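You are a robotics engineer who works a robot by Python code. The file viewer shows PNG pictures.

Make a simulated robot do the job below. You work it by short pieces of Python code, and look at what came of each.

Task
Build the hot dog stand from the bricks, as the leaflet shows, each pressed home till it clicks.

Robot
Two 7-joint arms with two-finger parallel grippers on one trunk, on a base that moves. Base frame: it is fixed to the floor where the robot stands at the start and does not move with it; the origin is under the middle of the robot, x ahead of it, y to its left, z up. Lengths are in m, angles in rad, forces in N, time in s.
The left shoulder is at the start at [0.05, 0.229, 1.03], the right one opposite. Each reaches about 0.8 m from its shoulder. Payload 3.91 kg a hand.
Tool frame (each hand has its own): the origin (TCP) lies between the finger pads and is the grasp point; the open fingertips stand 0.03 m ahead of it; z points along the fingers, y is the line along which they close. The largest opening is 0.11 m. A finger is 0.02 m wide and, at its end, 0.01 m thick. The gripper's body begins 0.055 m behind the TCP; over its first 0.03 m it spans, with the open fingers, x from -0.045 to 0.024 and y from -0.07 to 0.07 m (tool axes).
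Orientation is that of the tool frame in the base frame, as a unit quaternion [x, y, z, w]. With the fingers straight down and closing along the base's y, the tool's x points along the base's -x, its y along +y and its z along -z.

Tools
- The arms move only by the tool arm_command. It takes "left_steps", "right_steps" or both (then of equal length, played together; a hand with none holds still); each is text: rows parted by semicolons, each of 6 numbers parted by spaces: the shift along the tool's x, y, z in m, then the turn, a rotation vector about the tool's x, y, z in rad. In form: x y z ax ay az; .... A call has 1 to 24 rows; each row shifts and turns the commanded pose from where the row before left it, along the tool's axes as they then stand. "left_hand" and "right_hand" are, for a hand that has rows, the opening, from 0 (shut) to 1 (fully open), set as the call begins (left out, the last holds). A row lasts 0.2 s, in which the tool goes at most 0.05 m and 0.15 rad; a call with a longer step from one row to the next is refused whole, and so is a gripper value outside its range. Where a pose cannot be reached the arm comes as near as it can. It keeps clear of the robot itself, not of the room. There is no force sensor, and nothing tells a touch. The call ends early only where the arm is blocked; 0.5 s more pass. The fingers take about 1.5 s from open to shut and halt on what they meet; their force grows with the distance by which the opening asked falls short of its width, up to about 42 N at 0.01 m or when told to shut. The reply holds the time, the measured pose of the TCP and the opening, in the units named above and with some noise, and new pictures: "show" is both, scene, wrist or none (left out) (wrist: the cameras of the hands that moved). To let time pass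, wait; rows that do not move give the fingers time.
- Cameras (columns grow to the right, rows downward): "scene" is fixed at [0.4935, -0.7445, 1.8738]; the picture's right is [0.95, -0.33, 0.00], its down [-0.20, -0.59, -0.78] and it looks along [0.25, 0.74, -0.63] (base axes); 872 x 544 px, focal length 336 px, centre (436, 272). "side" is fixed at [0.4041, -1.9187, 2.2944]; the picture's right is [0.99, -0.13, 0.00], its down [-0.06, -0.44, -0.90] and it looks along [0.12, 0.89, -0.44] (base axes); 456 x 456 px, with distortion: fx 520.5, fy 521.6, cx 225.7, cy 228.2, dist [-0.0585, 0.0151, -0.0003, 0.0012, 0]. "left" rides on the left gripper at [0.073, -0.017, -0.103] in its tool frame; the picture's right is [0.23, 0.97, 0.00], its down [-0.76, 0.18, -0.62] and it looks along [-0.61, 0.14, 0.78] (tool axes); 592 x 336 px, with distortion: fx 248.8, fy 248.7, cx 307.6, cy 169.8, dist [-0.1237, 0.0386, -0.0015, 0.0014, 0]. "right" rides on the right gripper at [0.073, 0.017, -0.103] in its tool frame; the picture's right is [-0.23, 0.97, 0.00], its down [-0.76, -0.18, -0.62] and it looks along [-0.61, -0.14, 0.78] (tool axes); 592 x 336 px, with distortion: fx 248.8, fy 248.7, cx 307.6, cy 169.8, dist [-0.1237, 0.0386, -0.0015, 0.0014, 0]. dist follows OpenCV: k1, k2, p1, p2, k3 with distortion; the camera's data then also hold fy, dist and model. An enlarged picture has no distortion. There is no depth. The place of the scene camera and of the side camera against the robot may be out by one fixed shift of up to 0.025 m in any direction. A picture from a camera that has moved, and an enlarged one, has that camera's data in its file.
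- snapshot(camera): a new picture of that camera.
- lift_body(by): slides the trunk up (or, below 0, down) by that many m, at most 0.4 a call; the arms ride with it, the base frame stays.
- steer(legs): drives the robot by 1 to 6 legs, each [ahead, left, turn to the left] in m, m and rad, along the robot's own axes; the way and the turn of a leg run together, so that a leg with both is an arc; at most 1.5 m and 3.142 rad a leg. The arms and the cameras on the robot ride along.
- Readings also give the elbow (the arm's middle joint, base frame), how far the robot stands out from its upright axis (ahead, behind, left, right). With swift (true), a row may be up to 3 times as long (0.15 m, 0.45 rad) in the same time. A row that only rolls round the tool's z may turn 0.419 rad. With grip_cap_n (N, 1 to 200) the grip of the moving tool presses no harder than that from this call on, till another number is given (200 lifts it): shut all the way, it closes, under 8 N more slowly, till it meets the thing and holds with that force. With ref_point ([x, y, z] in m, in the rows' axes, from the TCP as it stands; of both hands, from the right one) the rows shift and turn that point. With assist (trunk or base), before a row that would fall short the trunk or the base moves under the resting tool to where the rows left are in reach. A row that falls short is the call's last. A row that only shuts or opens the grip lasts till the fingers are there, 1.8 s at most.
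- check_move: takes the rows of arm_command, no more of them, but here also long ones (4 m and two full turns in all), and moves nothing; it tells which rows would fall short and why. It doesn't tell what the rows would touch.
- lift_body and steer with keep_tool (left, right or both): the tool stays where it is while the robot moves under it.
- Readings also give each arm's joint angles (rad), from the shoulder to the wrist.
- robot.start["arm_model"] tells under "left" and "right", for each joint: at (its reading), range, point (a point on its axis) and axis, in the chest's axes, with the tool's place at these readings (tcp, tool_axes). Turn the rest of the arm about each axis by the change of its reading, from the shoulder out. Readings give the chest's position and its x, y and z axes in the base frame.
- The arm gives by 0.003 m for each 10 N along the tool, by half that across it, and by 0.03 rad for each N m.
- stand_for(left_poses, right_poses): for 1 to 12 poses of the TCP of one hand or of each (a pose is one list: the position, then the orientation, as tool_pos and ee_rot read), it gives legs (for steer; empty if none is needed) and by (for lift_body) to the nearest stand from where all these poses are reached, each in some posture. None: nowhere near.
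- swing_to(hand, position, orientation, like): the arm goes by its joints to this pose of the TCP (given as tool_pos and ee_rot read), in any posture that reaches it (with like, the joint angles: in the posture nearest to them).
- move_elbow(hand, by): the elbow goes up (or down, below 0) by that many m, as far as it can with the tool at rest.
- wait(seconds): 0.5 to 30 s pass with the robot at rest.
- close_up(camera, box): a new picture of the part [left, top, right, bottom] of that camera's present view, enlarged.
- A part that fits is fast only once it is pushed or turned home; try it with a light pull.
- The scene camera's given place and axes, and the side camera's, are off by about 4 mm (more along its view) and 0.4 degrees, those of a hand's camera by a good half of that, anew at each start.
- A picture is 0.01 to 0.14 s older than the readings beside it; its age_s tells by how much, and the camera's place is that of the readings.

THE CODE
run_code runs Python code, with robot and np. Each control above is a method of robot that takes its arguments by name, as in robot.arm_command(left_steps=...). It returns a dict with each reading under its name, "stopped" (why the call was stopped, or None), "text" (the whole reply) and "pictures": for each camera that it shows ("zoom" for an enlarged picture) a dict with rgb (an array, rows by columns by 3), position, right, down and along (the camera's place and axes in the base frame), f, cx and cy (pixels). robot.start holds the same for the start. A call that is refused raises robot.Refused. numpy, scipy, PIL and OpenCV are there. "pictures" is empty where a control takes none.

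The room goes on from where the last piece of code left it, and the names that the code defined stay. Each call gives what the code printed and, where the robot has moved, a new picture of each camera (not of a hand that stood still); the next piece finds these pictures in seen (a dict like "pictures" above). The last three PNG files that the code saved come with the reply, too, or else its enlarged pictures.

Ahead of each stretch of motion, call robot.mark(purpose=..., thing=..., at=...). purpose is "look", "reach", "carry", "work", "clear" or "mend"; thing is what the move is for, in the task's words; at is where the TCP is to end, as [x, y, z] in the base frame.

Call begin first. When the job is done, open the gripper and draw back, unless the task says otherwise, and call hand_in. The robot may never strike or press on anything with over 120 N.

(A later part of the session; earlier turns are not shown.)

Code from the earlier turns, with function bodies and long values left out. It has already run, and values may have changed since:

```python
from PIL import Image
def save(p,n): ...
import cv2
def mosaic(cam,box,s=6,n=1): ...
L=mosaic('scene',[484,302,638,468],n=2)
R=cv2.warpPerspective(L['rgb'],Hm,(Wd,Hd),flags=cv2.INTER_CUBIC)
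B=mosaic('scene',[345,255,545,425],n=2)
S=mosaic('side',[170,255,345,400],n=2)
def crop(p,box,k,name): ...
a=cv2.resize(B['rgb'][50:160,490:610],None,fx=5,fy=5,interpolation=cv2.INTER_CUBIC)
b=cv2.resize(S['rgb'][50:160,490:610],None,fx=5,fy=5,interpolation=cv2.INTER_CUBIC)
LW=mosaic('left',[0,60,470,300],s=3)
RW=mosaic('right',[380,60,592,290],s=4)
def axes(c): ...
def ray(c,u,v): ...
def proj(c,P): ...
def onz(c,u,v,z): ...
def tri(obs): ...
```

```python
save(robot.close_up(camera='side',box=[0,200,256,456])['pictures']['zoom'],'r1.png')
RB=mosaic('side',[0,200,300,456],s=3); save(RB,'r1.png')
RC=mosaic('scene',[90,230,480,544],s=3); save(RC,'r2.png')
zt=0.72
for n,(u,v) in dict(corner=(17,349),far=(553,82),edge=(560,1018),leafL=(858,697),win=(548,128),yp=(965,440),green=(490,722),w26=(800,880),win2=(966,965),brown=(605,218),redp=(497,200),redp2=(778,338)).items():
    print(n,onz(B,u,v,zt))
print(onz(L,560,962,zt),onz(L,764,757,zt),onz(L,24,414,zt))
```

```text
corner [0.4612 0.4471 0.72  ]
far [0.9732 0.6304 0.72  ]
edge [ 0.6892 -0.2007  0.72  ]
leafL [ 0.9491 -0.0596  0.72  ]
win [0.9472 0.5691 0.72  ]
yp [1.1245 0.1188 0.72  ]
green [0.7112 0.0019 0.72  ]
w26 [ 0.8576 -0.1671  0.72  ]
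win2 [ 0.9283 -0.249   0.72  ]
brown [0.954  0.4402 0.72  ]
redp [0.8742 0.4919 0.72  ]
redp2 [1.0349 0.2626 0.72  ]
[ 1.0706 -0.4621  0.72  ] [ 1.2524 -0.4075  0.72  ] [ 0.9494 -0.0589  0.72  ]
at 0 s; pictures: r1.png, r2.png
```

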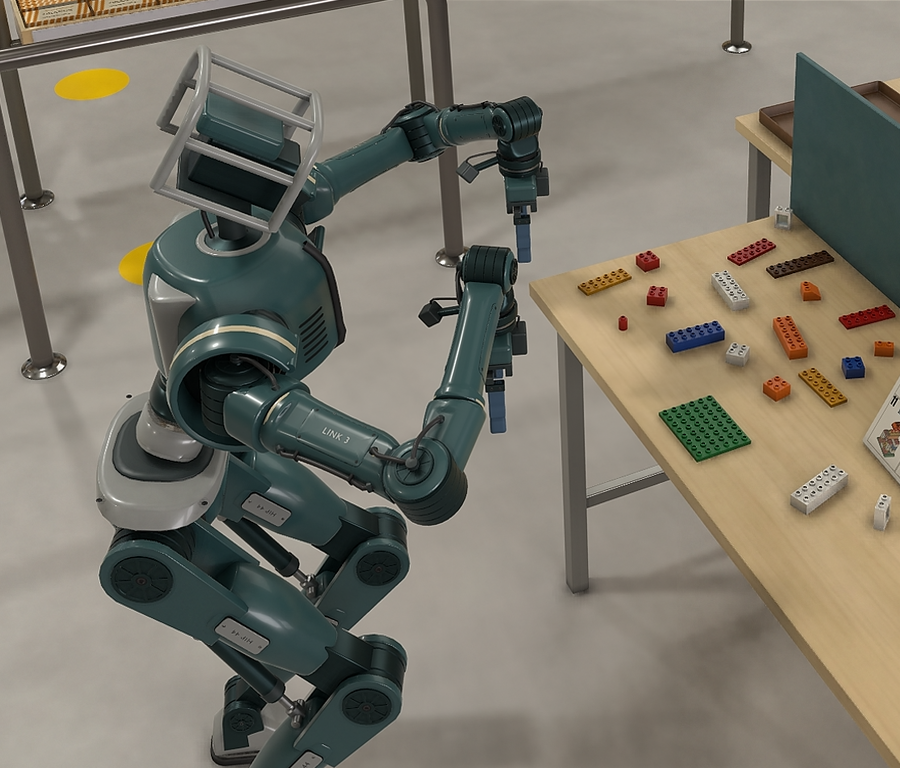

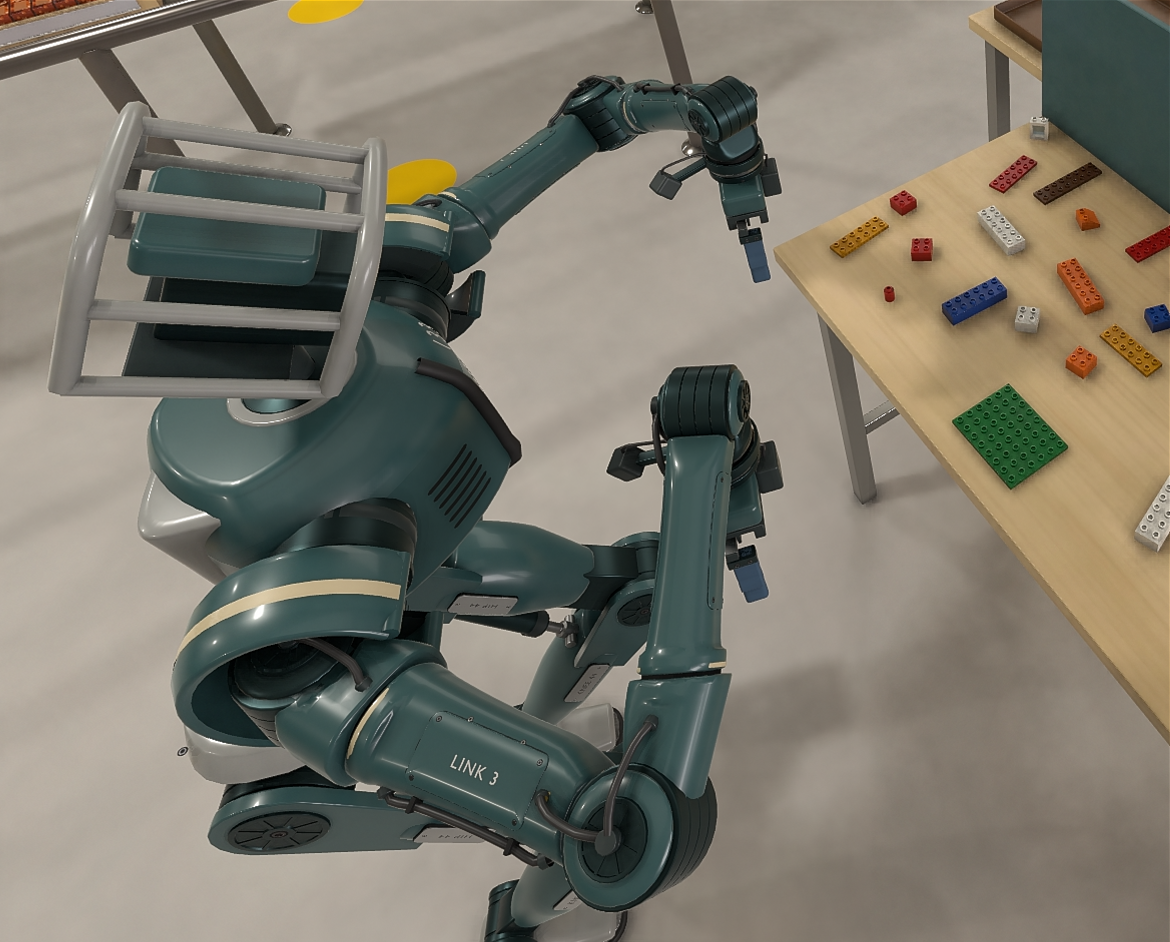

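```python
import time, os
print(os.cpu_count())
lib=r'''
import numpy as np, cv2
from scipy.spatial.transform import Rotation as Rot
from scipy.optimize import least_squares, minimize
from scipy.ndimage import map_coordinates
G=dict(p=0.016,gap=0.0001,ro=0.0048,ri=0.003,hs=0.0035,hb=0.0192,hp=0.0064)
def Rz(a): c,s=np.cos(a),np.sin(a); return np.array([[c,-s,0],[s,c,0],[0,0,1.]])
def T_(R,t): M=np.eye(4); M[:3,:3]=R; M[:3,3]=t; return M
def Txy(x,y,z,a): return T_(Rz(a),[x,y,z])
def inv(M): return T_(M[:3,:3].T,-M[:3,:3].T@M[:3,3])
def ap(M,P): return np.asarray(P)@M[:3,:3].T+M[:3,3]
def dT(v): return T_(Rot.from_rotvec(v[3:6]).as_matrix(),v[:3])
def yaw(M): return float(np.arctan2(M[1,0],M[0,0]))
def vec(M): return np.r_[M[:3,3],Rot.from_matrix(M[:3,:3]).as_rotvec()]
def camT(c):
    M=np.array([c['right'],c['down'],c['along']],float); U,_,Vt=np.linalg.svd(M)
    return T_((U@Vt).T,c['position'])
def height(k): return {'b':G['hb'],'p':G['hp'],'w':2*G['hb'],'r':G['hb'],'s':G['hb']}[k]
def studs(sh):
    k,nx,ny=sh;p=G['p']
    S=[((i-(nx-1)/2)*p,(j-(ny-1)/2)*p) for i in range(nx) for j in range(ny)]
    if k=='s': S=[s for s in S if s[0]<0]
    return np.array(S)
def edges(sh,step=0.0015,nc=14):
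    k,nx,ny=sh;p=G['p'];a=nx*p/2-G['gap'];b=ny*p/2-G['gap'];h=height(k)
    P=[];T=[];K=[]
    def seg(A,B,kind,n):
        A=np.array(A,float);B=np.array(B,float)
        for t in (np.arange(n)+0.5)/n: P.append(A+(B-A)*(0.04+0.92*t));T.append((B-A)/np.linalg.norm(B-A));K.append(kind)
    def circ(x,y,z,r,kind,n):
        for t in np.arange(n)*2*np.pi/n: P.append([x+r*np.cos(t),y+r*np.sin(t),z]);T.append([-np.sin(t),np.cos(t),0]);K.append(kind)
    na=int(nx*0.016/step);nb=int(ny*0.016/step);nh=max(2,int({'p':0.0064,'w':0.038}.get(k,0.019)/step))
    if k=='r':
        circ(0,0,h,a,0,36);circ(0,0,0,a,1,36)
    elif k=='s':
        hl=G.get('hl',0.0034)
        for s in(-1,1):
            seg([-a,s*b,h],[0,s*b,h],0,na//2);seg([0,s*b,h],[a,s*b,hl],0,na//2);seg([-a,s*b,0],[a,s*b,0],1,na)
            seg([s*a,-b,0],[s*a,b,0],1,nb);seg([-a,s*b,0],[-a,s*b,h],2,nh)
        seg([-a,-b,h],[-a,b,h],0,nb);seg([0,-b,h],[0,b,h],0,nb)
    else:
        for s in(-1,1):
            for z,kind in((h,0),(0,1)):
                seg([-a,s*b,z],[a,s*b,z],kind,na);seg([s*a,-b,z],[s*a,b,z],kind,nb)
            for s2 in(-1,1): seg([s*a,s2*b,0],[s*a,s2*b,h],2,nh)
    for x,y in studs(sh):
        circ(x,y,h+G['hs'],G['ro'],3,nc);circ(x,y,h+G['hs'],G['ri'],4,nc)
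    return np.array(P),np.array(T),np.array(K)
def hitbox(o,D,lo,hi):
    with np.errstate(divide='ignore',invalid='ignore'):
        t1=(lo-o)/D;t2=(hi-o)/D
    tn=np.nanmax(np.minimum(t1,t2),1);tf=np.nanmin(np.maximum(t1,t2),1)
    return (tn<tf)&(tn<1)&(tf>0)
def hitcyl(o,D,cx,cy,r,z0,z1):
    ox,oy=o[0]-cx,o[1]-cy
    A=D[:,0]**2+D[:,1]**2;Bq=ox*D[:,0]+oy*D[:,1];C=ox*ox+oy*oy-r*r
    disc=Bq*Bq-A*C;ok=disc>0;sq=np.sqrt(np.maximum(disc,0))
    ta=(-Bq-sq)/A;tb=(-Bq+sq)/A
    za=(z0-o[2])/D[:,2];zb=(z1-o[2])/D[:,2]
    tn=np.maximum(ta,np.minimum(za,zb));tf=np.minimum(tb,np.maximum(za,zb))
    return ok&(tn<tf)&(tn<1)&(tf>0)
def occluded(o,P,sh,M,e=0.00015):
    Mi=inv(M);o=ap(Mi,o);D=ap(Mi,P)-o
    if sh[0]=='box': return hitbox(o,D,np.array(sh[1]),np.array(sh[2]))
    k,nx,ny=sh;p=G['p'];a=nx*p/2-G['gap']-e;b=ny*p/2-G['gap']-e;h=height(k)
    near=hitbox(o,D,np.array([-a,-b,0]),np.array([a,b,h+G['hs']]))
    out=np.zeros(len(P),bool)
    if not near.any(): return out
    D=D[near]
    if k=='r': m=hitcyl(o,D,0,0,a,e,h-e)
    elif k=='s':
        m=hitbox(o,D,np.array([-a,-b,e]),np.array([0,b,h-e]))
        for f in(0.2,0.4,0.6,0.8,1.0): m|=hitbox(o,D,np.array([-a,-b,e]),np.array([a*f,b,h-e-f*(h-0.003)]))
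    else: m=hitbox(o,D,np.array([-a,-b,e]),np.array([a,b,h-e]))
    for x,y in studs(sh): m|=hitcyl(o,D,x,y,G['ro']-e,h,h+G['hs']-e)
    out[near]=m;return out
class Im:
    def __init__(s,c,T=None):
        s.rgb=c['rgb'];s.f=c['f'];s.cx=c['cx']-0.5;s.cy=c['cy']-0.5;s.T0=camT(c);s.T=s.T0.copy() if T is None else T;s.g={};s.occ=[]
    def grad(s,sig):
        if sig not in s.g:
            I=np.sqrt(s.rgb.astype(np.float32)+4)*16
            I=cv2.GaussianBlur(I,(0,0),sig)
            gx=cv2.Sobel(I,cv2.CV_32F,1,0,ksize=3)/8*sig;gy=cv2.Sobel(I,cv2.CV_32F,0,1,ksize=3)/8*sig
            s.g[sig]=np.dstack([(gx*gx).sum(2),(gx*gy).sum(2),(gy*gy).sum(2)])
        return s.g[sig]
    def pr(s,P,T=None):
        T=s.T if T is None else T
        q=(np.atleast_2d(P)-T[:3,3])@T[:3,:3]
        return np.stack([s.cx+s.f*q[:,0]/q[:,2],s.cy+s.f*q[:,1]/q[:,2]],1)
    def pn(s,P,Tn):
        u=s.pr(P);d=s.pr(P+Tn*1e-4)-u;d/=np.linalg.norm(d,axis=1)[:,None]+1e-12
        return u,np.stack([-d[:,1],d[:,0]],1)
    def resp(s,u,n,sig):
        g=s.grad(sig);H,W=g.shape[:2]
        x=np.clip(u[...,0],0,W-1.001);y=np.clip(u[...,1],0,H-1.001);i=y.astype(int);j=x.astype(int);fy=(y-i)[...,None];fx=(x-j)[...,None]
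        v=g[i,j]*(1-fx)*(1-fy)+g[i,j+1]*fx*(1-fy)+g[i+1,j]*(1-fx)*fy+g[i+1,j+1]*fx*fy
        nn=v[...,0]*n[...,0]**2+2*v[...,1]*n[...,0]*n[...,1]+v[...,2]*n[...,1]**2
        tt=v[...,0]+v[...,2]-nn
        return np.sqrt(np.maximum(nn-tt,0))
    def onz(s,u,v,z):
        d=s.T[:3,:3]@np.array([(u-s.cx)/s.f,(v-s.cy)/s.f,1]);o=s.T[:3,3];return o+d*(z-o[2])/d[2]
    def inside(s,u,m=6):
        H,W=s.rgb.shape[:2];return (u[:,0]>m)&(u[:,1]>m)&(u[:,0]<W-m)&(u[:,1]<H-m)
def visible(im,parts,others=(),kinds=(0,1,2,3,4)):
    # parts: list of (shape, world pose); gives world points, tangents, kinds, part index
    PP=[];TT=[];KK=[];II=[]
    for i,(sh,M) in enumerate(parts):
        P,T,K=edges(sh);PP.append(ap(M,P));TT.append(T@M[:3,:3].T);KK.append(K);II.append(np.full(len(K),i))
    P=np.vstack(PP);T=np.vstack(TT);K=np.concatenate(KK);I=np.concatenate(II)
    ok=np.isin(K,kinds)&im.inside(im.pr(P))&(((P-im.T[:3,3])@im.T[:3,2])>0.02);o=im.T[:3,3]
    for sh,M in list(parts)+list(others)+list(im.occ):
        idx=np.where(ok)[0]
        if len(idx): ok[idx[occluded(o,P[idx],sh,M)]]=False
    return P[ok],T[ok],K[ok],I[ok],ok
def score(im,P,T,sig,sat=10):
    u,n=im.pn(P,T);r=im.resp(u,n,sig);return float(np.sum(r/(r+sat)))
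def match(im,P,T,rad,sig,thr=1.5):
    u,n=im.pn(P,T);s=np.arange(-rad,rad+0.01,0.25)
    r=im.resp(u[:,None]+n[:,None]*s[None,:,None],np.repeat(n[:,None],len(s),1),sig)
    rs=cv2.GaussianBlur(r.astype(np.float32),(5,1),1.2)
    j=np.argmax(rs*np.exp(-0.5*(s/(rad*1.0))**2),1);a=np.arange(len(j))
    for _ in range(4):
        jl=np.maximum(j-1,0);jr=np.minimum(j+1,len(s)-1)
        j=np.where(rs[a,jr]>rs[a,j],jr,np.where(rs[a,jl]>rs[a,j],jl,j))
    ok=(j>0)&(j<len(s)-1)&(rs[a,j]>thr);j=np.clip(j,1,len(s)-2)
    y0,y1,y2=rs[a,j-1],rs[a,j],rs[a,j+1];d=np.clip(0.5*(y0-y2)/(y0-2*y1+y2-1e-9),-1,1)
    off=s[j]+0.25*d
    return u+n*off[:,None],n,ok,y1/(y1+6)
def draw(im,parts,others=(),k=1,box=None,pad=25,col=(0,255,255)):
    P,T,K,I,_=visible(im,parts,others);u=im.pr(P);H,W=im.rgb.shape[:2]
    if box is None: box=[max(0,int(u[:,0].min())-pad),max(0,int(u[:,1].min())-pad),min(W,int(u[:,0].max())+pad),min(H,int(u[:,1].max())+pad)]
    x0,y0,x1,y1=box
    o=cv2.resize(im.rgb[y0:y1,x0:x1],None,fx=k,fy=k,interpolation=cv2.INTER_CUBIC).copy()
    for x,y in u: cv2.circle(o,(int(((x-x0+0.5)*k-0.5)*16),int(((y-y0+0.5)*k-0.5)*16)),12,col,-1,cv2.LINE_AA,4)
    return o
'''
open('lib.py','w').write(lib); exec(lib)
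iB,iS,iL,iR=Im(B),Im(S),Im(LW),Im(RW)
# name: shape, two stud pixels in B (first, last along local x, same row j=0 -> -y side) handled by generic 2-pt fit
init={
'green':(('p',8,6),[(390,689),(486,625),(591,738),(492,806)]),
'blue':(('b',6,2),[(366,457),(461,410),(471,421),(377,469)]),
'white1':(('b',6,2),[(438,272),(454,266),(509,329),(492,337)]),
'white2':(('b',6,2),[(820,804),(843,816),(781,918),(758,905)]),
'orange6':(('b',6,2),[(597,378),(616,372),(665,446),(646,452)]),
'yel1':(('p',6,2),[(142,342),(222,288),(234,298),(153,349)]),
'yel2':(('p',6,2),[(684,516),(700,505),(780,573),(763,585)]),
'redp1':(('p',6,2),[(459,215),(521,165),(534,172),(474,223)]),
'redp2':(('p',6,2),[(733,348),(812,307),(824,319),(744,359)]),
'brown':(('p',8,2),[(548,237),(651,179),(662,190),(559,246)]),
'redA':(('b',2,2),[(262,244),(277,235),(289,245),(274,253)]),
'redB':(('b',2,2),[(304,331),(324,331),(324,345),(303,345)]),
'white22':(('b',2,2),[(515,468),(538,469),(535,487),(513,485)]),
'orange22':(('b',2,2),[(615,563),(631,550),(649,561),(634,575)]),
'blue22':(('b',2,2),[(773,469),(794,465),(803,481),(782,486)]),
}
zt=0.72
parts={}
for n,(sh,px) in init.items():
    Q=np.array([iB.onz(u,v,zt+height(sh[0])+G['hs']) for u,v in px])
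    d=[Q[(i+1)%4]-Q[i] for i in range(4)];l=[np.linalg.norm(x) for x in d]
    i=int(np.argmax([l[0]+l[2],l[1]+l[3]]));e=d[i]-d[i+2]
    parts[n]=[sh,Txy(*Q.mean(0)[:2],zt,np.arctan2(e[1],e[0]))]
    print(n,Q.mean(0),round(yaw(parts[n][1]),3),np.array([l[i]/(sh[1]-1),l[i+2]/(sh[1]-1),l[1-i]/(sh[2]-1),l[3-i]/(sh[2]-1)]))
```

```text
2
green [0.7111 0.002  0.7299] -1.227 [0.0161 0.0158 0.0161 0.016 ]
blue [0.7312 0.2334 0.7427] 0.269 [0.0164 0.0163 0.0135 0.0144]
white1 [0.8119 0.3591 0.7427] -1.341 [0.0169 0.0172 0.0145 0.0158]
white2 [ 0.8568 -0.1669  0.7427] -2.486 [0.0161 0.0161 0.0157 0.0154]
orange6 [0.8886 0.2081 0.7427] -1.469 [0.0164 0.0163 0.0159 0.0154]
yel1 [0.5951 0.4254 0.7299] 0.477 [0.0164 0.016  0.016  0.0124]
yel2 [0.9156 0.0779 0.7299] -1.194 [0.016  0.016  0.0158 0.0164]
redp1 [0.8741 0.4885 0.7299] 0.575 [0.0165 0.0165 0.0146 0.0163]
redp2 [1.0332 0.2581 0.7299] 0.257 [0.0161 0.016  0.0158 0.0141]
brown [0.9532 0.4356 0.7299] 0.349 [0.0165 0.0161 0.0168 0.0142]
redA [0.6784 0.4742 0.7427] -1.133 [0.0164 0.0154 0.0156 0.0148]
redB [0.6823 0.3598 0.7427] -0.331 [0.0156 0.0163 0.0152 0.0152]
white22 [0.7936 0.1732 0.7427] -2.005 [0.017  0.016  0.0168 0.016 ]
orange22 [0.8397 0.0766 0.7427] 0.475 [0.0161 0.0162 0.0155 0.0165]
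blue22 [0.9746 0.113  0.7427] -1.585 [0.0159 0.0167 0.0161 0.0163]
at 0 s; pictures: none, as the robot has not moved
```

```python
def fit_planar(ims,plist,others=(),rng=(0.002,0.04),sigs=(2.0,1.0),grid=True,kinds=(0,1,2,3,4),F=None):
    # rigid planar fit (x,y,yaw) of a group of parts, about frame F
    F=plist[0][1] if F is None else F
    D=[visible(im,plist,others,kinds)[:2] for im in ims]
    def W(v): return F@Txy(v[0]*1e-3,v[1]*1e-3,0,v[2]*0.02)@inv(F)
    def c(v,s):
        M=W(v);return -sum(score(im,ap(M,P),T@M[:3,:3].T,s) for im,(P,T) in zip(ims,D) if len(P))
    v=np.zeros(3)
    if grid:
        a=np.linspace(-rng[0],rng[0],9)*1e3;b=np.linspace(-rng[1],rng[1],5)/0.02
        v=np.array(min(((x,y,t) for x in a for y in a for t in b),key=lambda q:c(q,sigs[0])))
    for s in sigs:
        v=minimize(c,v,args=(s,),method='Nelder-Mead',options=dict(initial_simplex=v+np.vstack([np.zeros(3),np.eye(3)*0.4]),xatol=0.01,fatol=0.01)).x
    return W(v),-c(v,sigs[-1])/max(1,sum(len(d[0]) for d in D))
def two(sh,a,b,ang_off=0):
    Q=np.array([iB.onz(u,v,zt+height(sh[0])+G['hs']) for u,v in (a,b)]);e=Q[1]-Q[0]
    M=Txy(*Q.mean(0)[:2],zt,np.arctan2(e[1],e[0])+ang_off)
    M[:3,3]-=M[:3,:3]@np.r_[studs(sh).mean(0),0];return [sh,M]
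parts['win1']=two(('w',2,1),(539,86),(557,88))
parts['win2']=two(('w',2,1),(973,923),(974,897))
parts['slope1']=two(('s',2,2),(640,284),(634,272),-np.pi/2)
parts['slope2']=two(('s',2,2),(832,411),(851,410),np.pi/2)
parts['redR']=[('r',1,1),Txy(*iB.onz(248,425,zt+0.0227)[:2],zt,0)]
q=[iB.onz(u,v,zt+0.0099) for u,v in((951,427),(972,424),(964,470))]
e=q[2]-q[0];an=np.arctan2(e[1],e[0]);M=Txy(*((q[0]+q[1])/2)[:2],zt,an)@Txy(0.04,0,0,0);parts['yel3']=[('p',6,2),M]
for n,(sh,M) in parts.items():
    Wm,s=fit_planar([iB],[(sh,M)],rng=(0.002,0.06),sigs=(1.5,0.8));parts[n][1]=Wm@M
    print(n,parts[n][1][:3,3],round(yaw(parts[n][1]),3),round(s,2))
o=draw(iB,[tuple(v) for v in parts.values()],k=2,box=[100,60,1030,1000]);Image.fromarray(o[:1000]).save('o1.png');Image.fromarray(o[900:,400:]).save('o2.png')
```

```text
green [0.7109 0.0029 0.72  ] -1.221 0.63
blue [0.7304 0.2335 0.72  ] 0.28 0.57
white1 [0.8114 0.3625 0.72  ] -1.325 0.56
white2 [ 0.8567 -0.1669  0.72  ] -2.485 0.59
orange6 [0.8889 0.2103 0.72  ] -1.467 0.57
yel1 [0.5953 0.428  0.72  ] 0.49 0.6
yel2 [0.916  0.0787 0.72  ] -1.191 0.61
redp1 [0.872  0.4861 0.72  ] 0.593 0.52
redp2 [1.0349 0.2601 0.72  ] 0.275 0.59
brown [0.9544 0.4385 0.72  ] 0.347 0.59
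redA [0.6779 0.4749 0.72  ] -1.143 0.6
redB [0.6815 0.3609 0.72  ] -0.304 0.62
white22 [0.7932 0.1743 0.72  ] -2.057 0.54
orange22 [0.84   0.0766 0.72  ] 0.569 0.54
blue22 [0.9749 0.114  0.72  ] -1.57 0.61
win1 [0.9489 0.5743 0.72  ] -0.439 0.5
win2 [ 0.9325 -0.2384  0.72  ] 1.036 0.54
slope1 [0.9528 0.3417 0.72  ] -0.029 0.5
slope2 [1.0396 0.1646 0.72  ] 1.337 0.53
redR [0.6131 0.2873 0.72  ] -0.099 0.62
yel3 [1.1166 0.0859 0.72  ] -1.749 0.37
at 0 s; pictures: o1.png, o2.png
```

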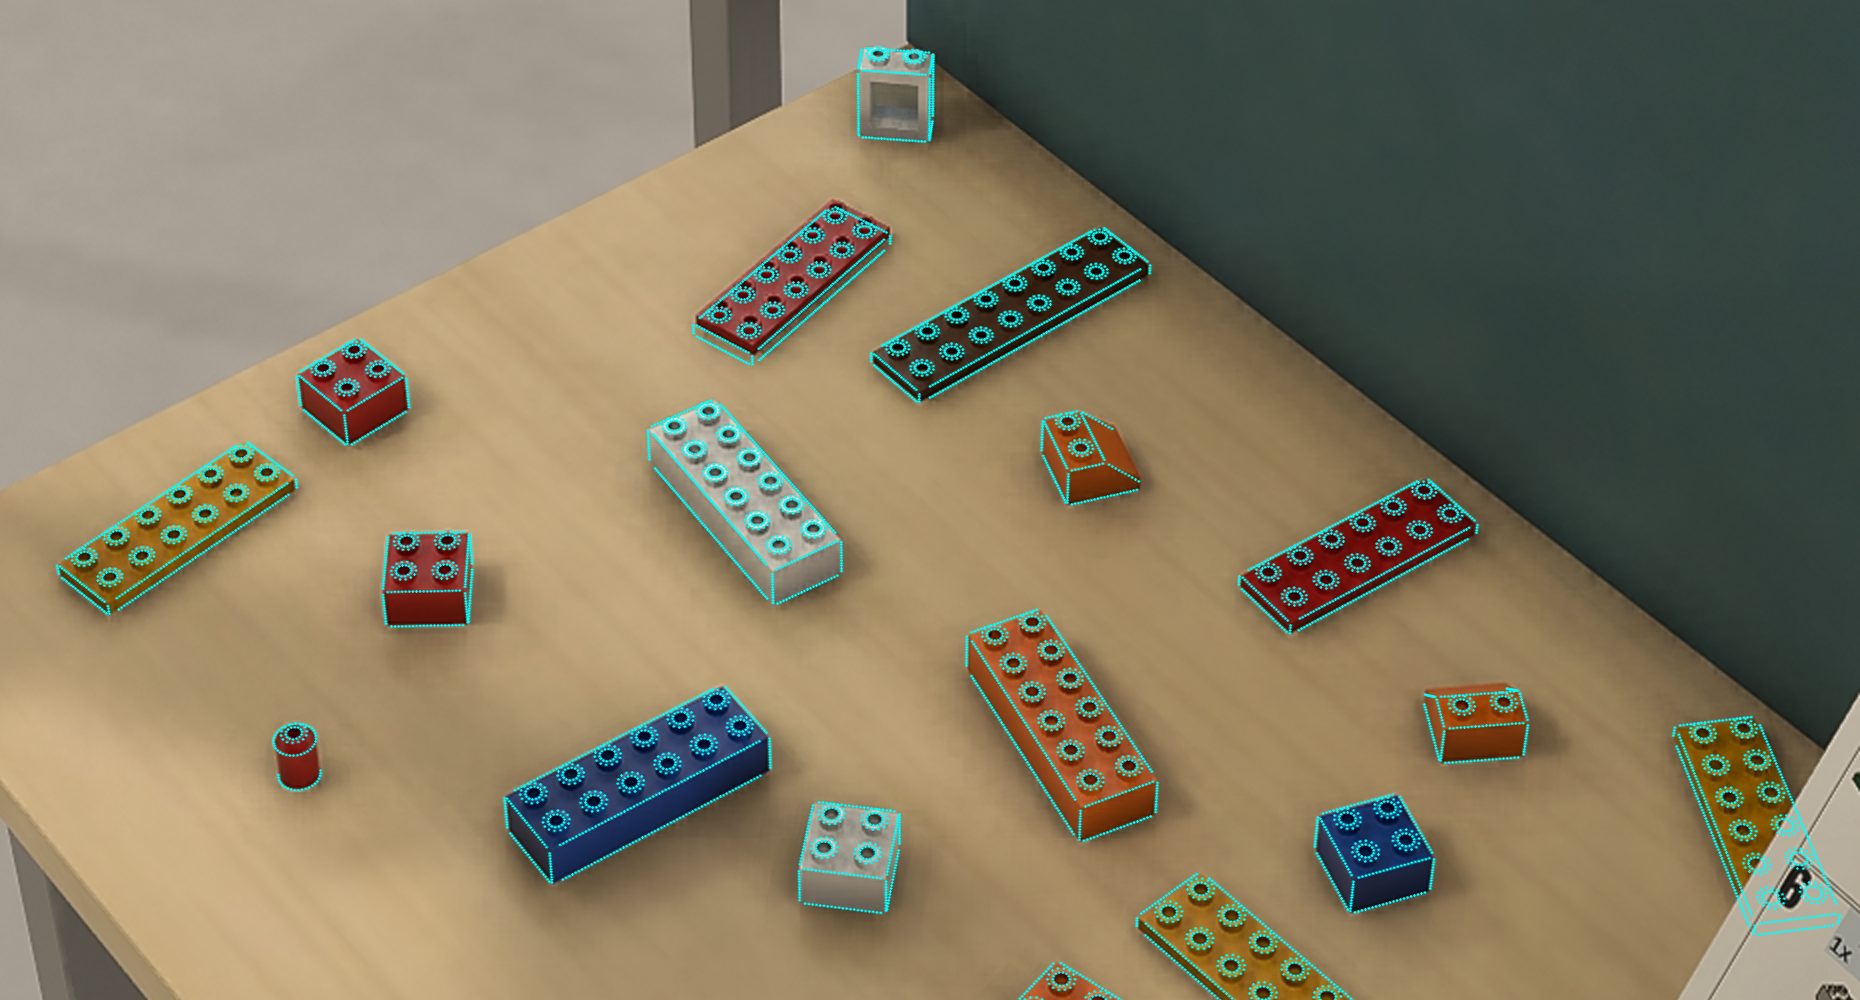

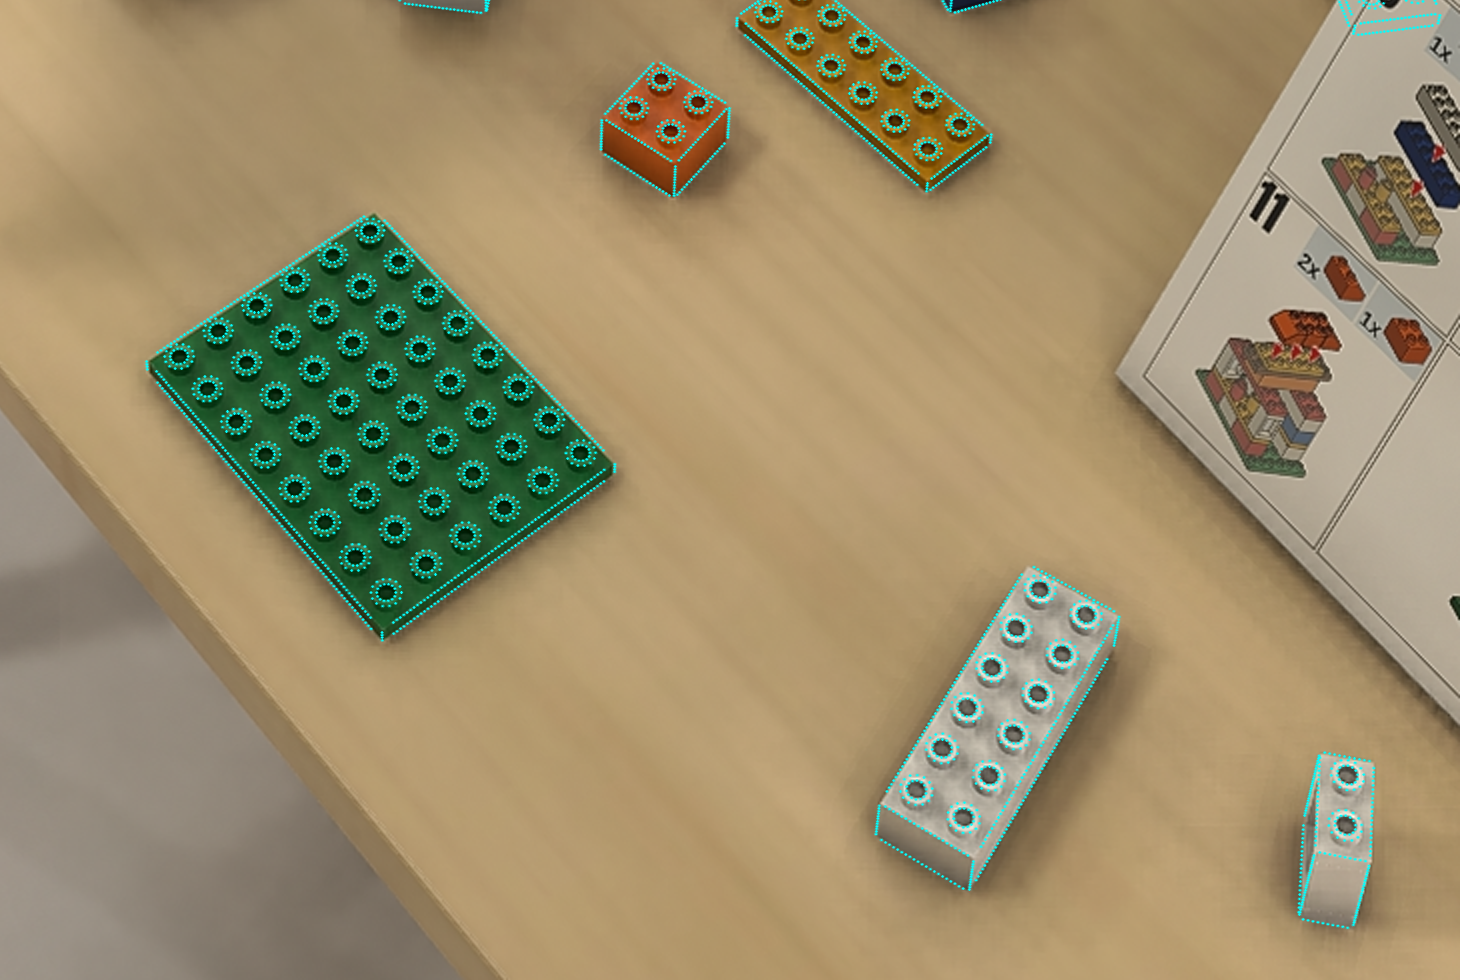

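```python
lib2=r'''
def BA(x0,state,prior,rads=(3,2,1.5),sig=1.0,fs=0.5,kinds=(0,1,2,3,4),verbose=False,wim=None):
    # state(x) -> list of (im, Tcam, [(shape,pose)...], others); prior(x)->residuals
    x=np.array(x0,float)
    for rad in rads:
        C=[]
        for im,Tc,pl,oth in state(x):
            im.T=Tc;P,T,K,I,ok=visible(im,pl,oth,kinds)
            if len(P)==0: C.append(None);continue
            r_=rad*getattr(im,'k',1.0)
            u,n,g,w=match(im,P,T,r_,sig*getattr(im,'sg',1.0));idx=np.where(ok)[0][g]
            C.append((idx,u[g],n[g],w[g]*getattr(im,'w',1.0),getattr(im,'k',1.0)))
        def res(x,split=False):
            out=[]
            for (im,Tc,pl,oth),c in zip(state(x),C):
                if c is None: out.append(np.zeros(0));continue
                P=np.vstack([ap(M,epts(sh)) for sh,M in pl])[c[0]]
                r=((im.pr(P,Tc)-c[1])*c[2]).sum(1)
                if split: out.append(r);continue
                f=fs*c[4];out.append(c[3]*np.sign(r)*np.sqrt(np.log1p((r/f)**2)))
            return out if split else np.concatenate(out+[np.atleast_1d(prior(x))])
        sol=least_squares(res,x,x_scale=1.0,diff_step=None,max_nfev=25,method='trf');x=sol.x
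    st=state(x)
    for im,Tc,pl,oth in st: im.T=Tc
    rr=res(x,True)
    if verbose: print('BA',[(len(r),round(float(np.median(np.abs(r))),2)) for r in rr if len(r)])
    try: cov=np.linalg.inv(sol.jac.T@sol.jac)
    except Exception: cov=None
    return x,cov
_ec={}
def epts(sh):
    key=(sh,tuple(G.values()))
    if key not in _ec:
        if len(_ec)>500:_ec.clear()
        _ec[key]=edges(sh)[0]
    return _ec[key]
def fit_shift(im,plist,others=(),R=20,sig=2.0,st=1):
    P,T,K,I,_=visible(im,plist,others);u,n=im.pn(P,T);best=None
    if len(u)>600: s=np.random.RandomState(0).choice(len(u),600,replace=False);u=u[s];n=n[s]
    for dx in np.arange(-R,R+.1,st):
        for dy in np.arange(-R,R+.1,st):
            r=im.resp(u+[dx,dy],n,sig);v=np.mean(r/(r+10))
            if best is None or v>best[0]:best=(v,dx,dy)
    return best
def rot_for_shift(im,dx,dy,u):
    a=np.array([(u[0]-im.cx)/im.f,(u[1]-im.cy)/im.f,1]);b=np.array([(u[0]+dx-im.cx)/im.f,(u[1]+dy-im.cy)/im.f,1])
    return np.cross(b/np.linalg.norm(b),a/np.linalg.norm(a))
'''
open('lib2.py','w').write(lib2);exec(lib2)
parts['redp1'][1]=Txy(0.8741,0.4915,zt,0.575)
Wm,s=fit_planar([iB],[tuple(parts['redp1'])],rng=(0.001,0.03),sigs=(1.0,0.8));parts['redp1'][1]=Wm@parts['redp1'][1];print(s,parts['redp1'][1][:3,3])
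for im,ns in((iS,['green','blue','orange6','white2','brown','yel1']),(iL,['blue','redB','redR']),(iR,['blue'])):
    for n in ns: print(n,fit_shift(im,[tuple(parts[n])],R=40,sig=1.5,st=2))
```

```text
0.6326320785072372 [0.8742 0.4914 0.72  ]
green (np.float64(0.615616776016187), np.float64(-6.0), np.float64(-22.0))
blue (np.float64(0.5242720773142862), np.float64(-6.0), np.float64(-28.0))
orange6 (np.float64(0.557170000415233), np.float64(-6.0), np.float64(-22.0))
white2 (np.float64(0.5293336034407453), np.float64(-8.0), np.float64(-28.0))
brown (np.float64(0.4944485300234268), np.float64(-6.0), np.float64(-26.0))
yel1 (np.float64(0.5077043321165152), np.float64(-6.0), np.float64(-22.0))
blue (np.float64(0.4139894672442091), np.float64(4.0), np.float64(-8.0))
redB (np.float64(0.6119833526022302), np.float64(8.0), np.float64(-8.0))
redR (np.float64(0.7065467760219517), np.float64(6.0), np.float64(-12.0))
blue (np.float64(0.5583173342498166), np.float64(6.0), np.float64(-10.0))
at 0 s; pictures: none, as the robot has not moved
```

```python
names=list(parts);ims0=[iB,iS,iL,iR]
vis0=[[n for n in names if n!='yel3'],[n for n in names if n not in('yel3',)],['blue','redB','redR'],['blue']]
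vis0[0].append('yel3')
x0=np.zeros(24+1+5+3*len(names))
x0[6+3:6+6]=rot_for_shift(iS,-6,-24,(500,350))*1e3
x0[12+3:12+6]=rot_for_shift(iL,7,-10,(1000,350))*1e3
x0[18+3:18+6]=rot_for_shift(iR,6,-10,(730,520))*1e3
G0=dict(G);P0={n:parts[n][1].copy() for n in names}
gk=['hs','ro','ri','hb','hp']
def st0(x):
    for i,k in enumerate(gk): G[k]=G0[k]+x[25+i]*1e-3
    pp={n:(parts[n][0],T_(np.eye(3),[0,0,x[24]*1e-3])@P0[n]@Txy(x[30+3*i]*1e-3,x[31+3*i]*1e-3,0,x[32+3*i]*1e-2)) for i,n in enumerate(names)}
    st0.pp=pp
    return [(im,im.T0@dT(x[6*j:6*j+6]*1e-3),[pp[n] for n in vis0[j]],[]) for j,im in enumerate(ims0)]
sg=np.r_[[13]*3,[6]*3,[13]*3,[6]*3,[2]*3,[4]*3,[2]*3,[4]*3,30,[2]*5,[30]*(3*len(names))]
t=time.time()
x,cov=BA(x0,st0,lambda x:x/sg*2,rads=(5,4,2.5,1.5),verbose=True);st0(x)
print(time.time()-t);print(x[:24].reshape(4,6),x[24],G)
for im in ims0: print(im.T[:3,3]-im.T0[:3,3])
Image.fromarray(draw(iS,[st0.pp[n] for n in vis0[1]],k=2)).save('o1.png')
Image.fromarray(draw(iL,[st0.pp[n] for n in vis0[2]],k=4)).save('o2.png')
```

```text
BA [(9779, 0.2), (9328, 0.18), (760, 0.26), (562, 0.37)]
40.55770683288574
[[ -7.2459   7.0463  -9.5088   4.8707  -0.8942  -3.1326]
 [-10.1566   4.9961 -11.3294  -6.0857   1.8815  -4.6001]
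 [  0.4622   0.7347   1.7261   1.8564  -2.067   -1.1591]
 [ -0.5493   0.4379  -0.7576   3.1499   1.8635  -1.5038]] 0.1919540136126456 {'p': 0.016, 'gap': 0.0001, 'ro': np.float64(0.002563570992213808), 'ri': np.float64(0.0025633980847099115), 'hs': np.float64(0.004731064237996093), 'hb': np.float64(0.01844275815568718), 'hp': np.float64(0.0056234940199135575)}
[-0.0107 -0.0088  0.0005]
[-0.0117 -0.0109  0.0005]
[ 0.0015  0.0008 -0.0009]
[-0.0003 -0.0005  0.0009]
at 0 s; pictures: o1.png, o2.png
```

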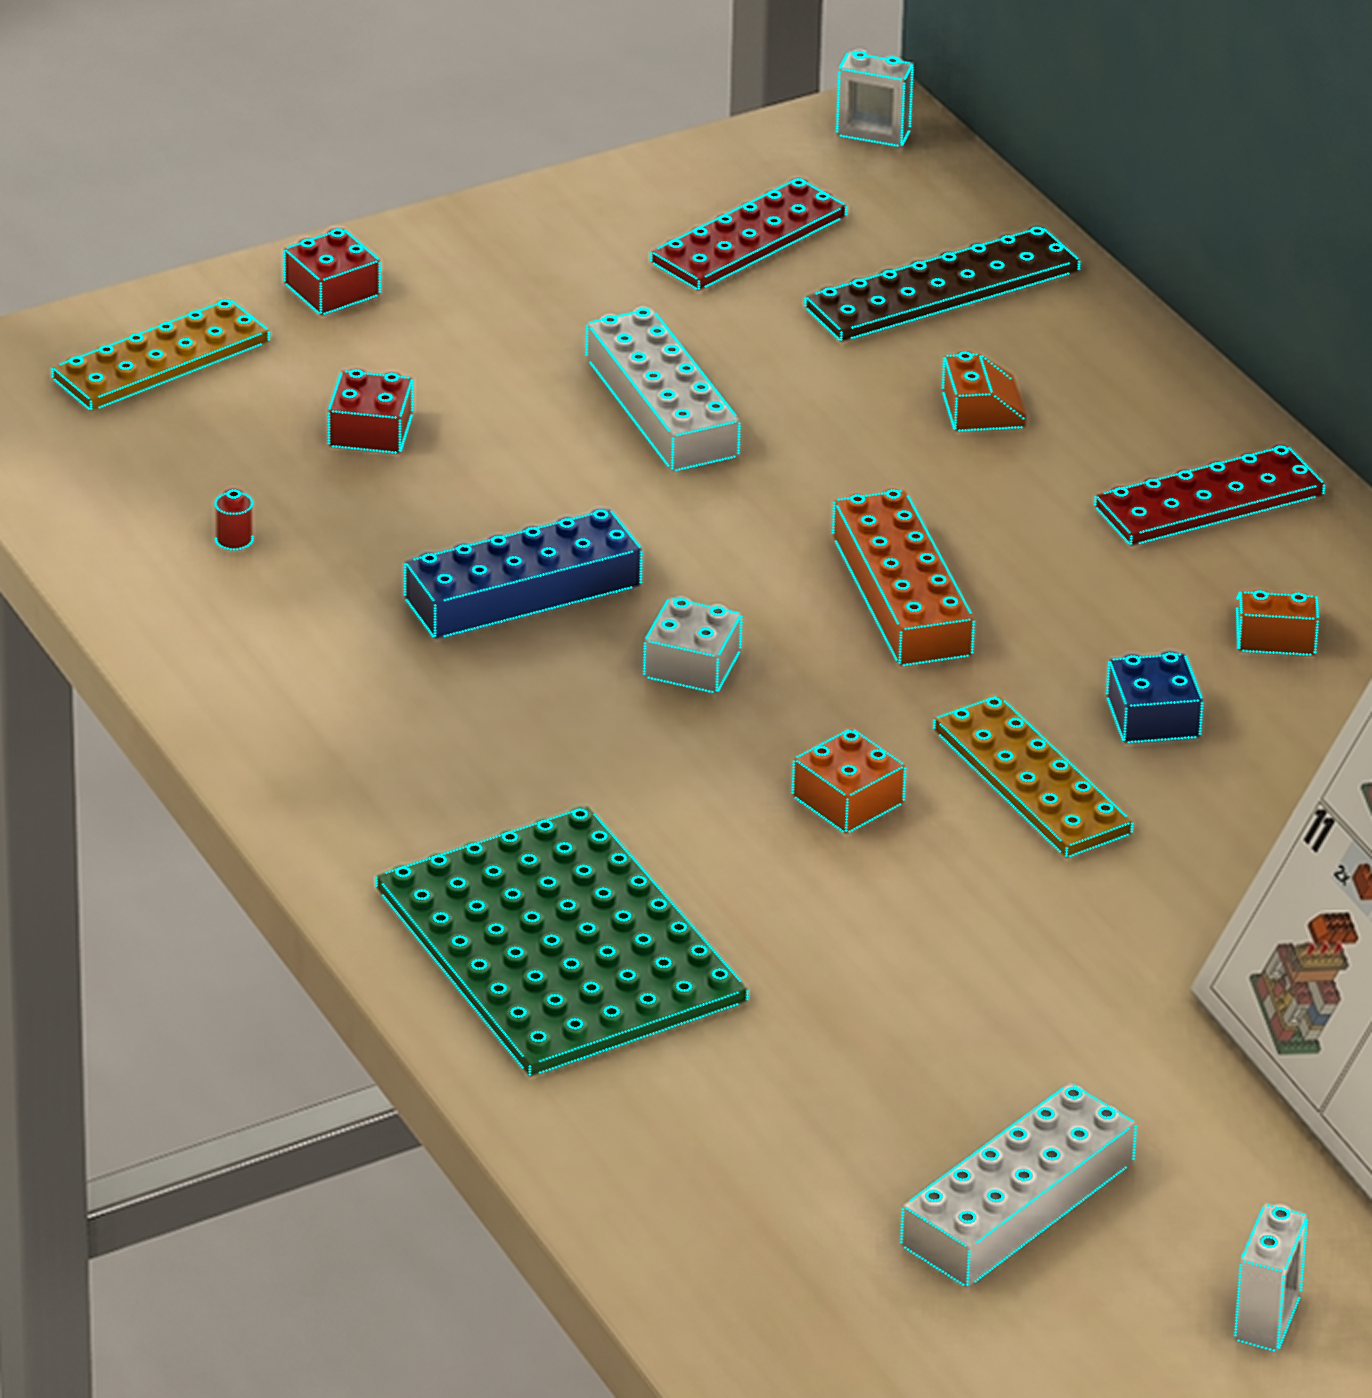

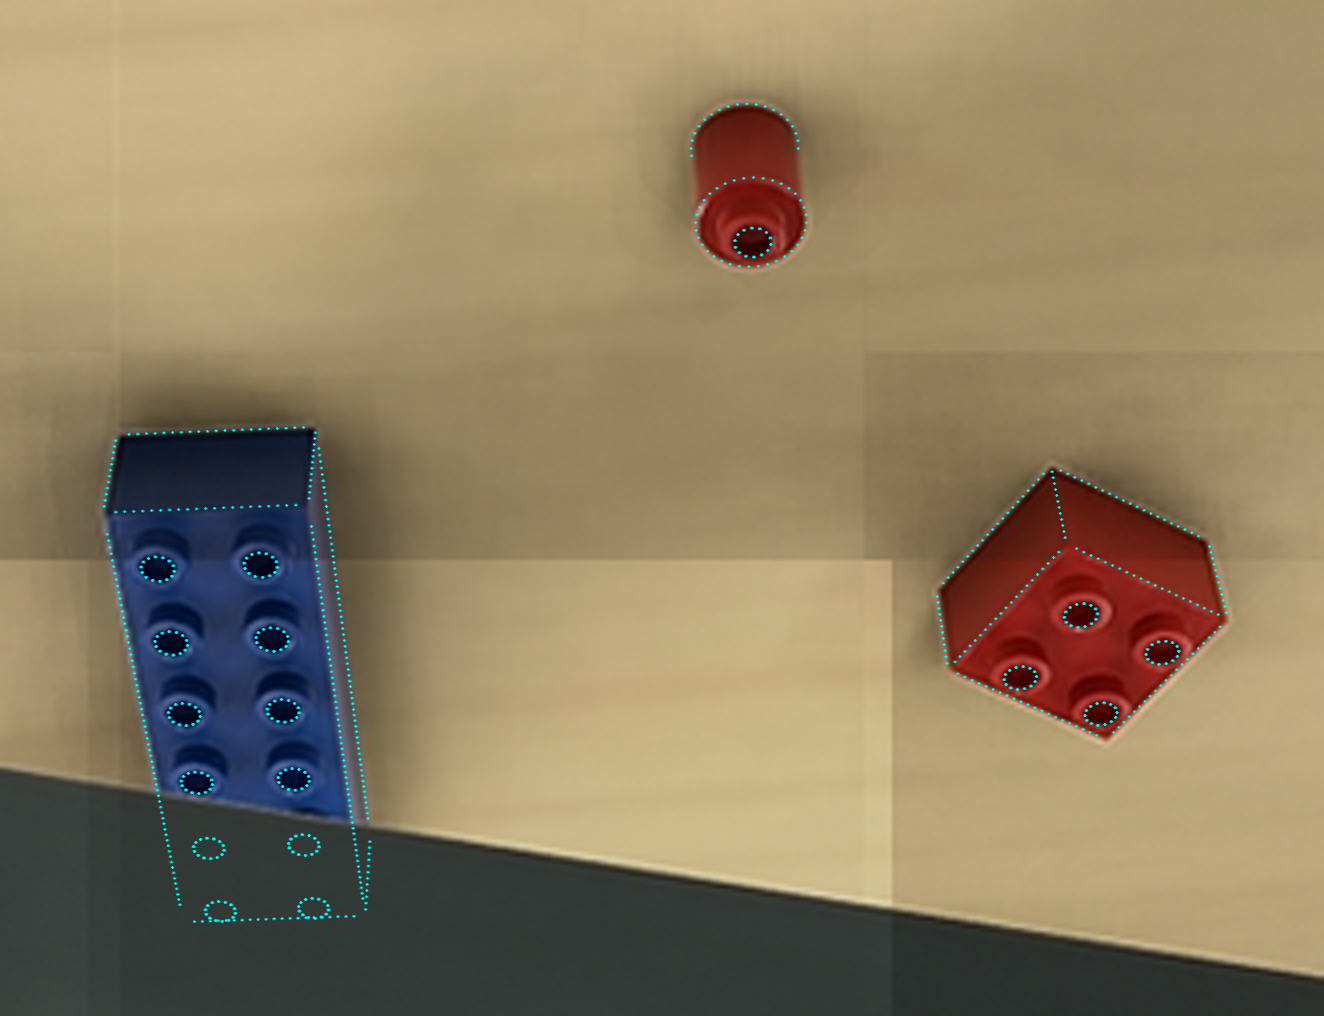

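```python
pp=dict(st0.pp)
G.update(ro=0.0047,ri=0.0027,hs=0.0045,hb=0.0192,hp=0.0064)
zt=0.7202
TB=iB.T.copy();TS=iS.T.copy();dB=inv(iB.T0)@TB;dS=inv(iS.T0)@TS
c0=iB.onz(17,349,zt);c1=iB.onz(553.5,81,zt);c2=iB.onz(560,1018,zt)
hd=np.arctan2(*(c2-c0)[[1,0]])+np.pi/2;print(hd,np.arctan2(*(c1-c0)[[1,0]]),yaw(pp['green'][1])+np.pi/2)
iLf=Im(L,TB)
TT=Txy(c0[0],c0[1],0,0.347);TTi=inv(TT)
print(c0)
for n,(sh,M) in pp.items():
    m=TTi@M;print(f'{n:9s}',m[:3,3],round(np.degrees(yaw(m)),1))
for n,P in dict(div0=c1,div1=iB.onz(1000,425,zt),div2=iB.onz(800,268,zt),e=c2,lf0=iLf.onz(24,414,zt),lf1=iLf.onz(560,962,zt),lf2=iLf.onz(764,757,zt)).items(): print(n,ap(TTi,P))
# leaflet top corners and divider top from two cameras
def tri2(obs):
    A=np.zeros((3,3));b=np.zeros(3)
    for im,u,v in obs:
        d=im.T[:3,:3]@np.array([(u-im.cx)/im.f,(v-im.cy)/im.f,1]);d/=np.linalg.norm(d);M=np.eye(3)-np.outer(d,d);A+=M;b+=M@im.T[:3,3]
    return np.linalg.solve(A,b)
print('leaf top L',ap(TTi,tri2([(iB,1080,325),(iS,897,225)])))
iRB=Im(RB,TS);iRC=Im(RC,TB)
print('div top',ap(TTi,tri2([(Im(robot.start['pictures']['scene'],TB),438.5,214),(iRB,798,53)])))
for n,a,b in [('chest front',(520,452),(345,338)),('chest front top',(420,362),(303,243)),('knee R',(590,880),(370,715)),('knee L',(638,612),(378,570)),('hip',(278,832),(140,578)),('cam R',(627,462),(430,314)),('cam L',(665,185),(467,172)),('boxL',(772,178),(543,182)),('boxR',(770,466),(519,338)),('tipL',(760,278),(525,261))]:
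    print(n,tri2([(iRC,*a),(iRB,*b)]))
```

```text
0.3402203779376487 0.3521655245021243 0.3520298449821442
[0.4513 0.4473 0.7202]
green     [ 0.0849 -0.5047  0.7202] -89.7
blue      [ 0.1822 -0.2924  0.7202] -3.6
white1    [ 0.3028 -0.1975  0.7202] -95.5
white2    [ 0.1649 -0.7143  0.7202] -162.1
orange6   [ 0.3244 -0.3679  0.7202] -103.8
yel1      [ 0.1203 -0.0624  0.7202] 8.4
yel2      [ 0.305  -0.5019  0.7202] -88.1
redp1     [ 0.4065 -0.0959  0.7202] 14.4
redp2     [ 0.4797 -0.3698  0.7202] -3.9
brown     [ 0.4645 -0.1731  0.7202] 0.3
redA      [ 0.2148 -0.0454  0.7202] -84.7
redB      [ 0.1793 -0.1547  0.7202] -37.2
white22   [ 0.2212 -0.3696  0.7202] -137.7
orange22  [ 0.2323 -0.478   0.7202] 12.1
blue22    [ 0.3729 -0.4882  0.7202] -110.1
win1      [ 0.5065 -0.0415  0.7202] -45.8
win2      [ 0.2129 -0.8073  0.7202] 40.6
slope1    [ 0.4298 -0.2649  0.7202] -21.7
slope2    [ 0.4518 -0.4618  0.7202] 57.3
redR      [ 0.0895 -0.2018  0.7202] -26.7
yel3      [ 0.4977 -0.5627  0.7202] -119.8
div0 [0.5493 0.0028 0.7202]
div1 [ 0.5486 -0.541   0.7202]
div2 [ 0.5514 -0.3208  0.7202]
e [-0.0047 -0.6901  0.7202]
lf0 [ 0.2897 -0.6438  0.7202]
lf1 [ 0.2669 -1.0659  0.7202]
lf2 [ 0.4577 -1.0758  0.7202]
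leaf top L [ 0.4376 -0.6539  0.9849]
div top [ 0.5416 -0.0164  1.0698]
chest front [0.1678 0.0019 0.942 ]
chest front top [0.1253 0.007  1.104 ]
knee R [ 0.1485 -0.2588  0.479 ]
knee L [0.1666 0.0956 0.4059]
hip [-0.1282 -0.1774  0.6831]
cam R [ 0.302  -0.1454  1.0732]
cam L [0.3569 0.2015 1.0947]
boxL [0.4744 0.2151 1.0605]
boxR [ 0.42   -0.166   1.0379]
tipL [0.4375 0.163  0.95  ]
at 0 s; pictures: none, as the robot has not moved
```

```python
def toolT(r,h): return T_(Rot.from_quat(r[h+'_ee_rot']).as_matrix(),r[h+'_tool_pos'])
def drawbox(o,im,M,lo,hi,col=(255,255,0),k=1):
    C=np.array([[x,y,z] for x in(lo[0],hi[0]) for y in(lo[1],hi[1]) for z in(lo[2],hi[2])]);u=(im.pr(ap(M,C))+0.5)*k-0.5
    for i in range(8):
        for b in(1,2,4):
            if not i&b: cv2.line(o,tuple((u[i]*16).astype(int)),tuple((u[i|b]*16).astype(int)),col,1,cv2.LINE_AA,4)
H1=mosaic('side',[130,222,200,350]);H2=mosaic('scene',[290,245,365,440])
outs=[]
for Hh,Tc in((H1,TS),(H2,TB)):
    im=Im(Hh,Tc);o=cv2.resize(Hh['rgb'],None,fx=1.5,fy=1.5,interpolation=cv2.INTER_CUBIC)
    o=(255*(o/255.)**0.7).astype(np.uint8)
    for h in('left','right'):
        M=toolT(robot.start,h)
        drawbox(o,im,M,(-.045,-.07,-.085),(.024,.07,-.055),k=1.5)
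        drawbox(o,im,M,(-.01,.055,0),(.01,.065,.03),k=1.5);drawbox(o,im,M,(-.01,-.065,0),(.01,-.055,.03),k=1.5)
    outs.append(o)
Image.fromarray(outs[0]).save('o1.png');Image.fromarray(outs[1]).save('o2.png')
save(mosaic('scene',[480,380,760,544],s=4),'o3.png')
```

```text
at 0 s; pictures: o1.png, o2.png, o3.png
```

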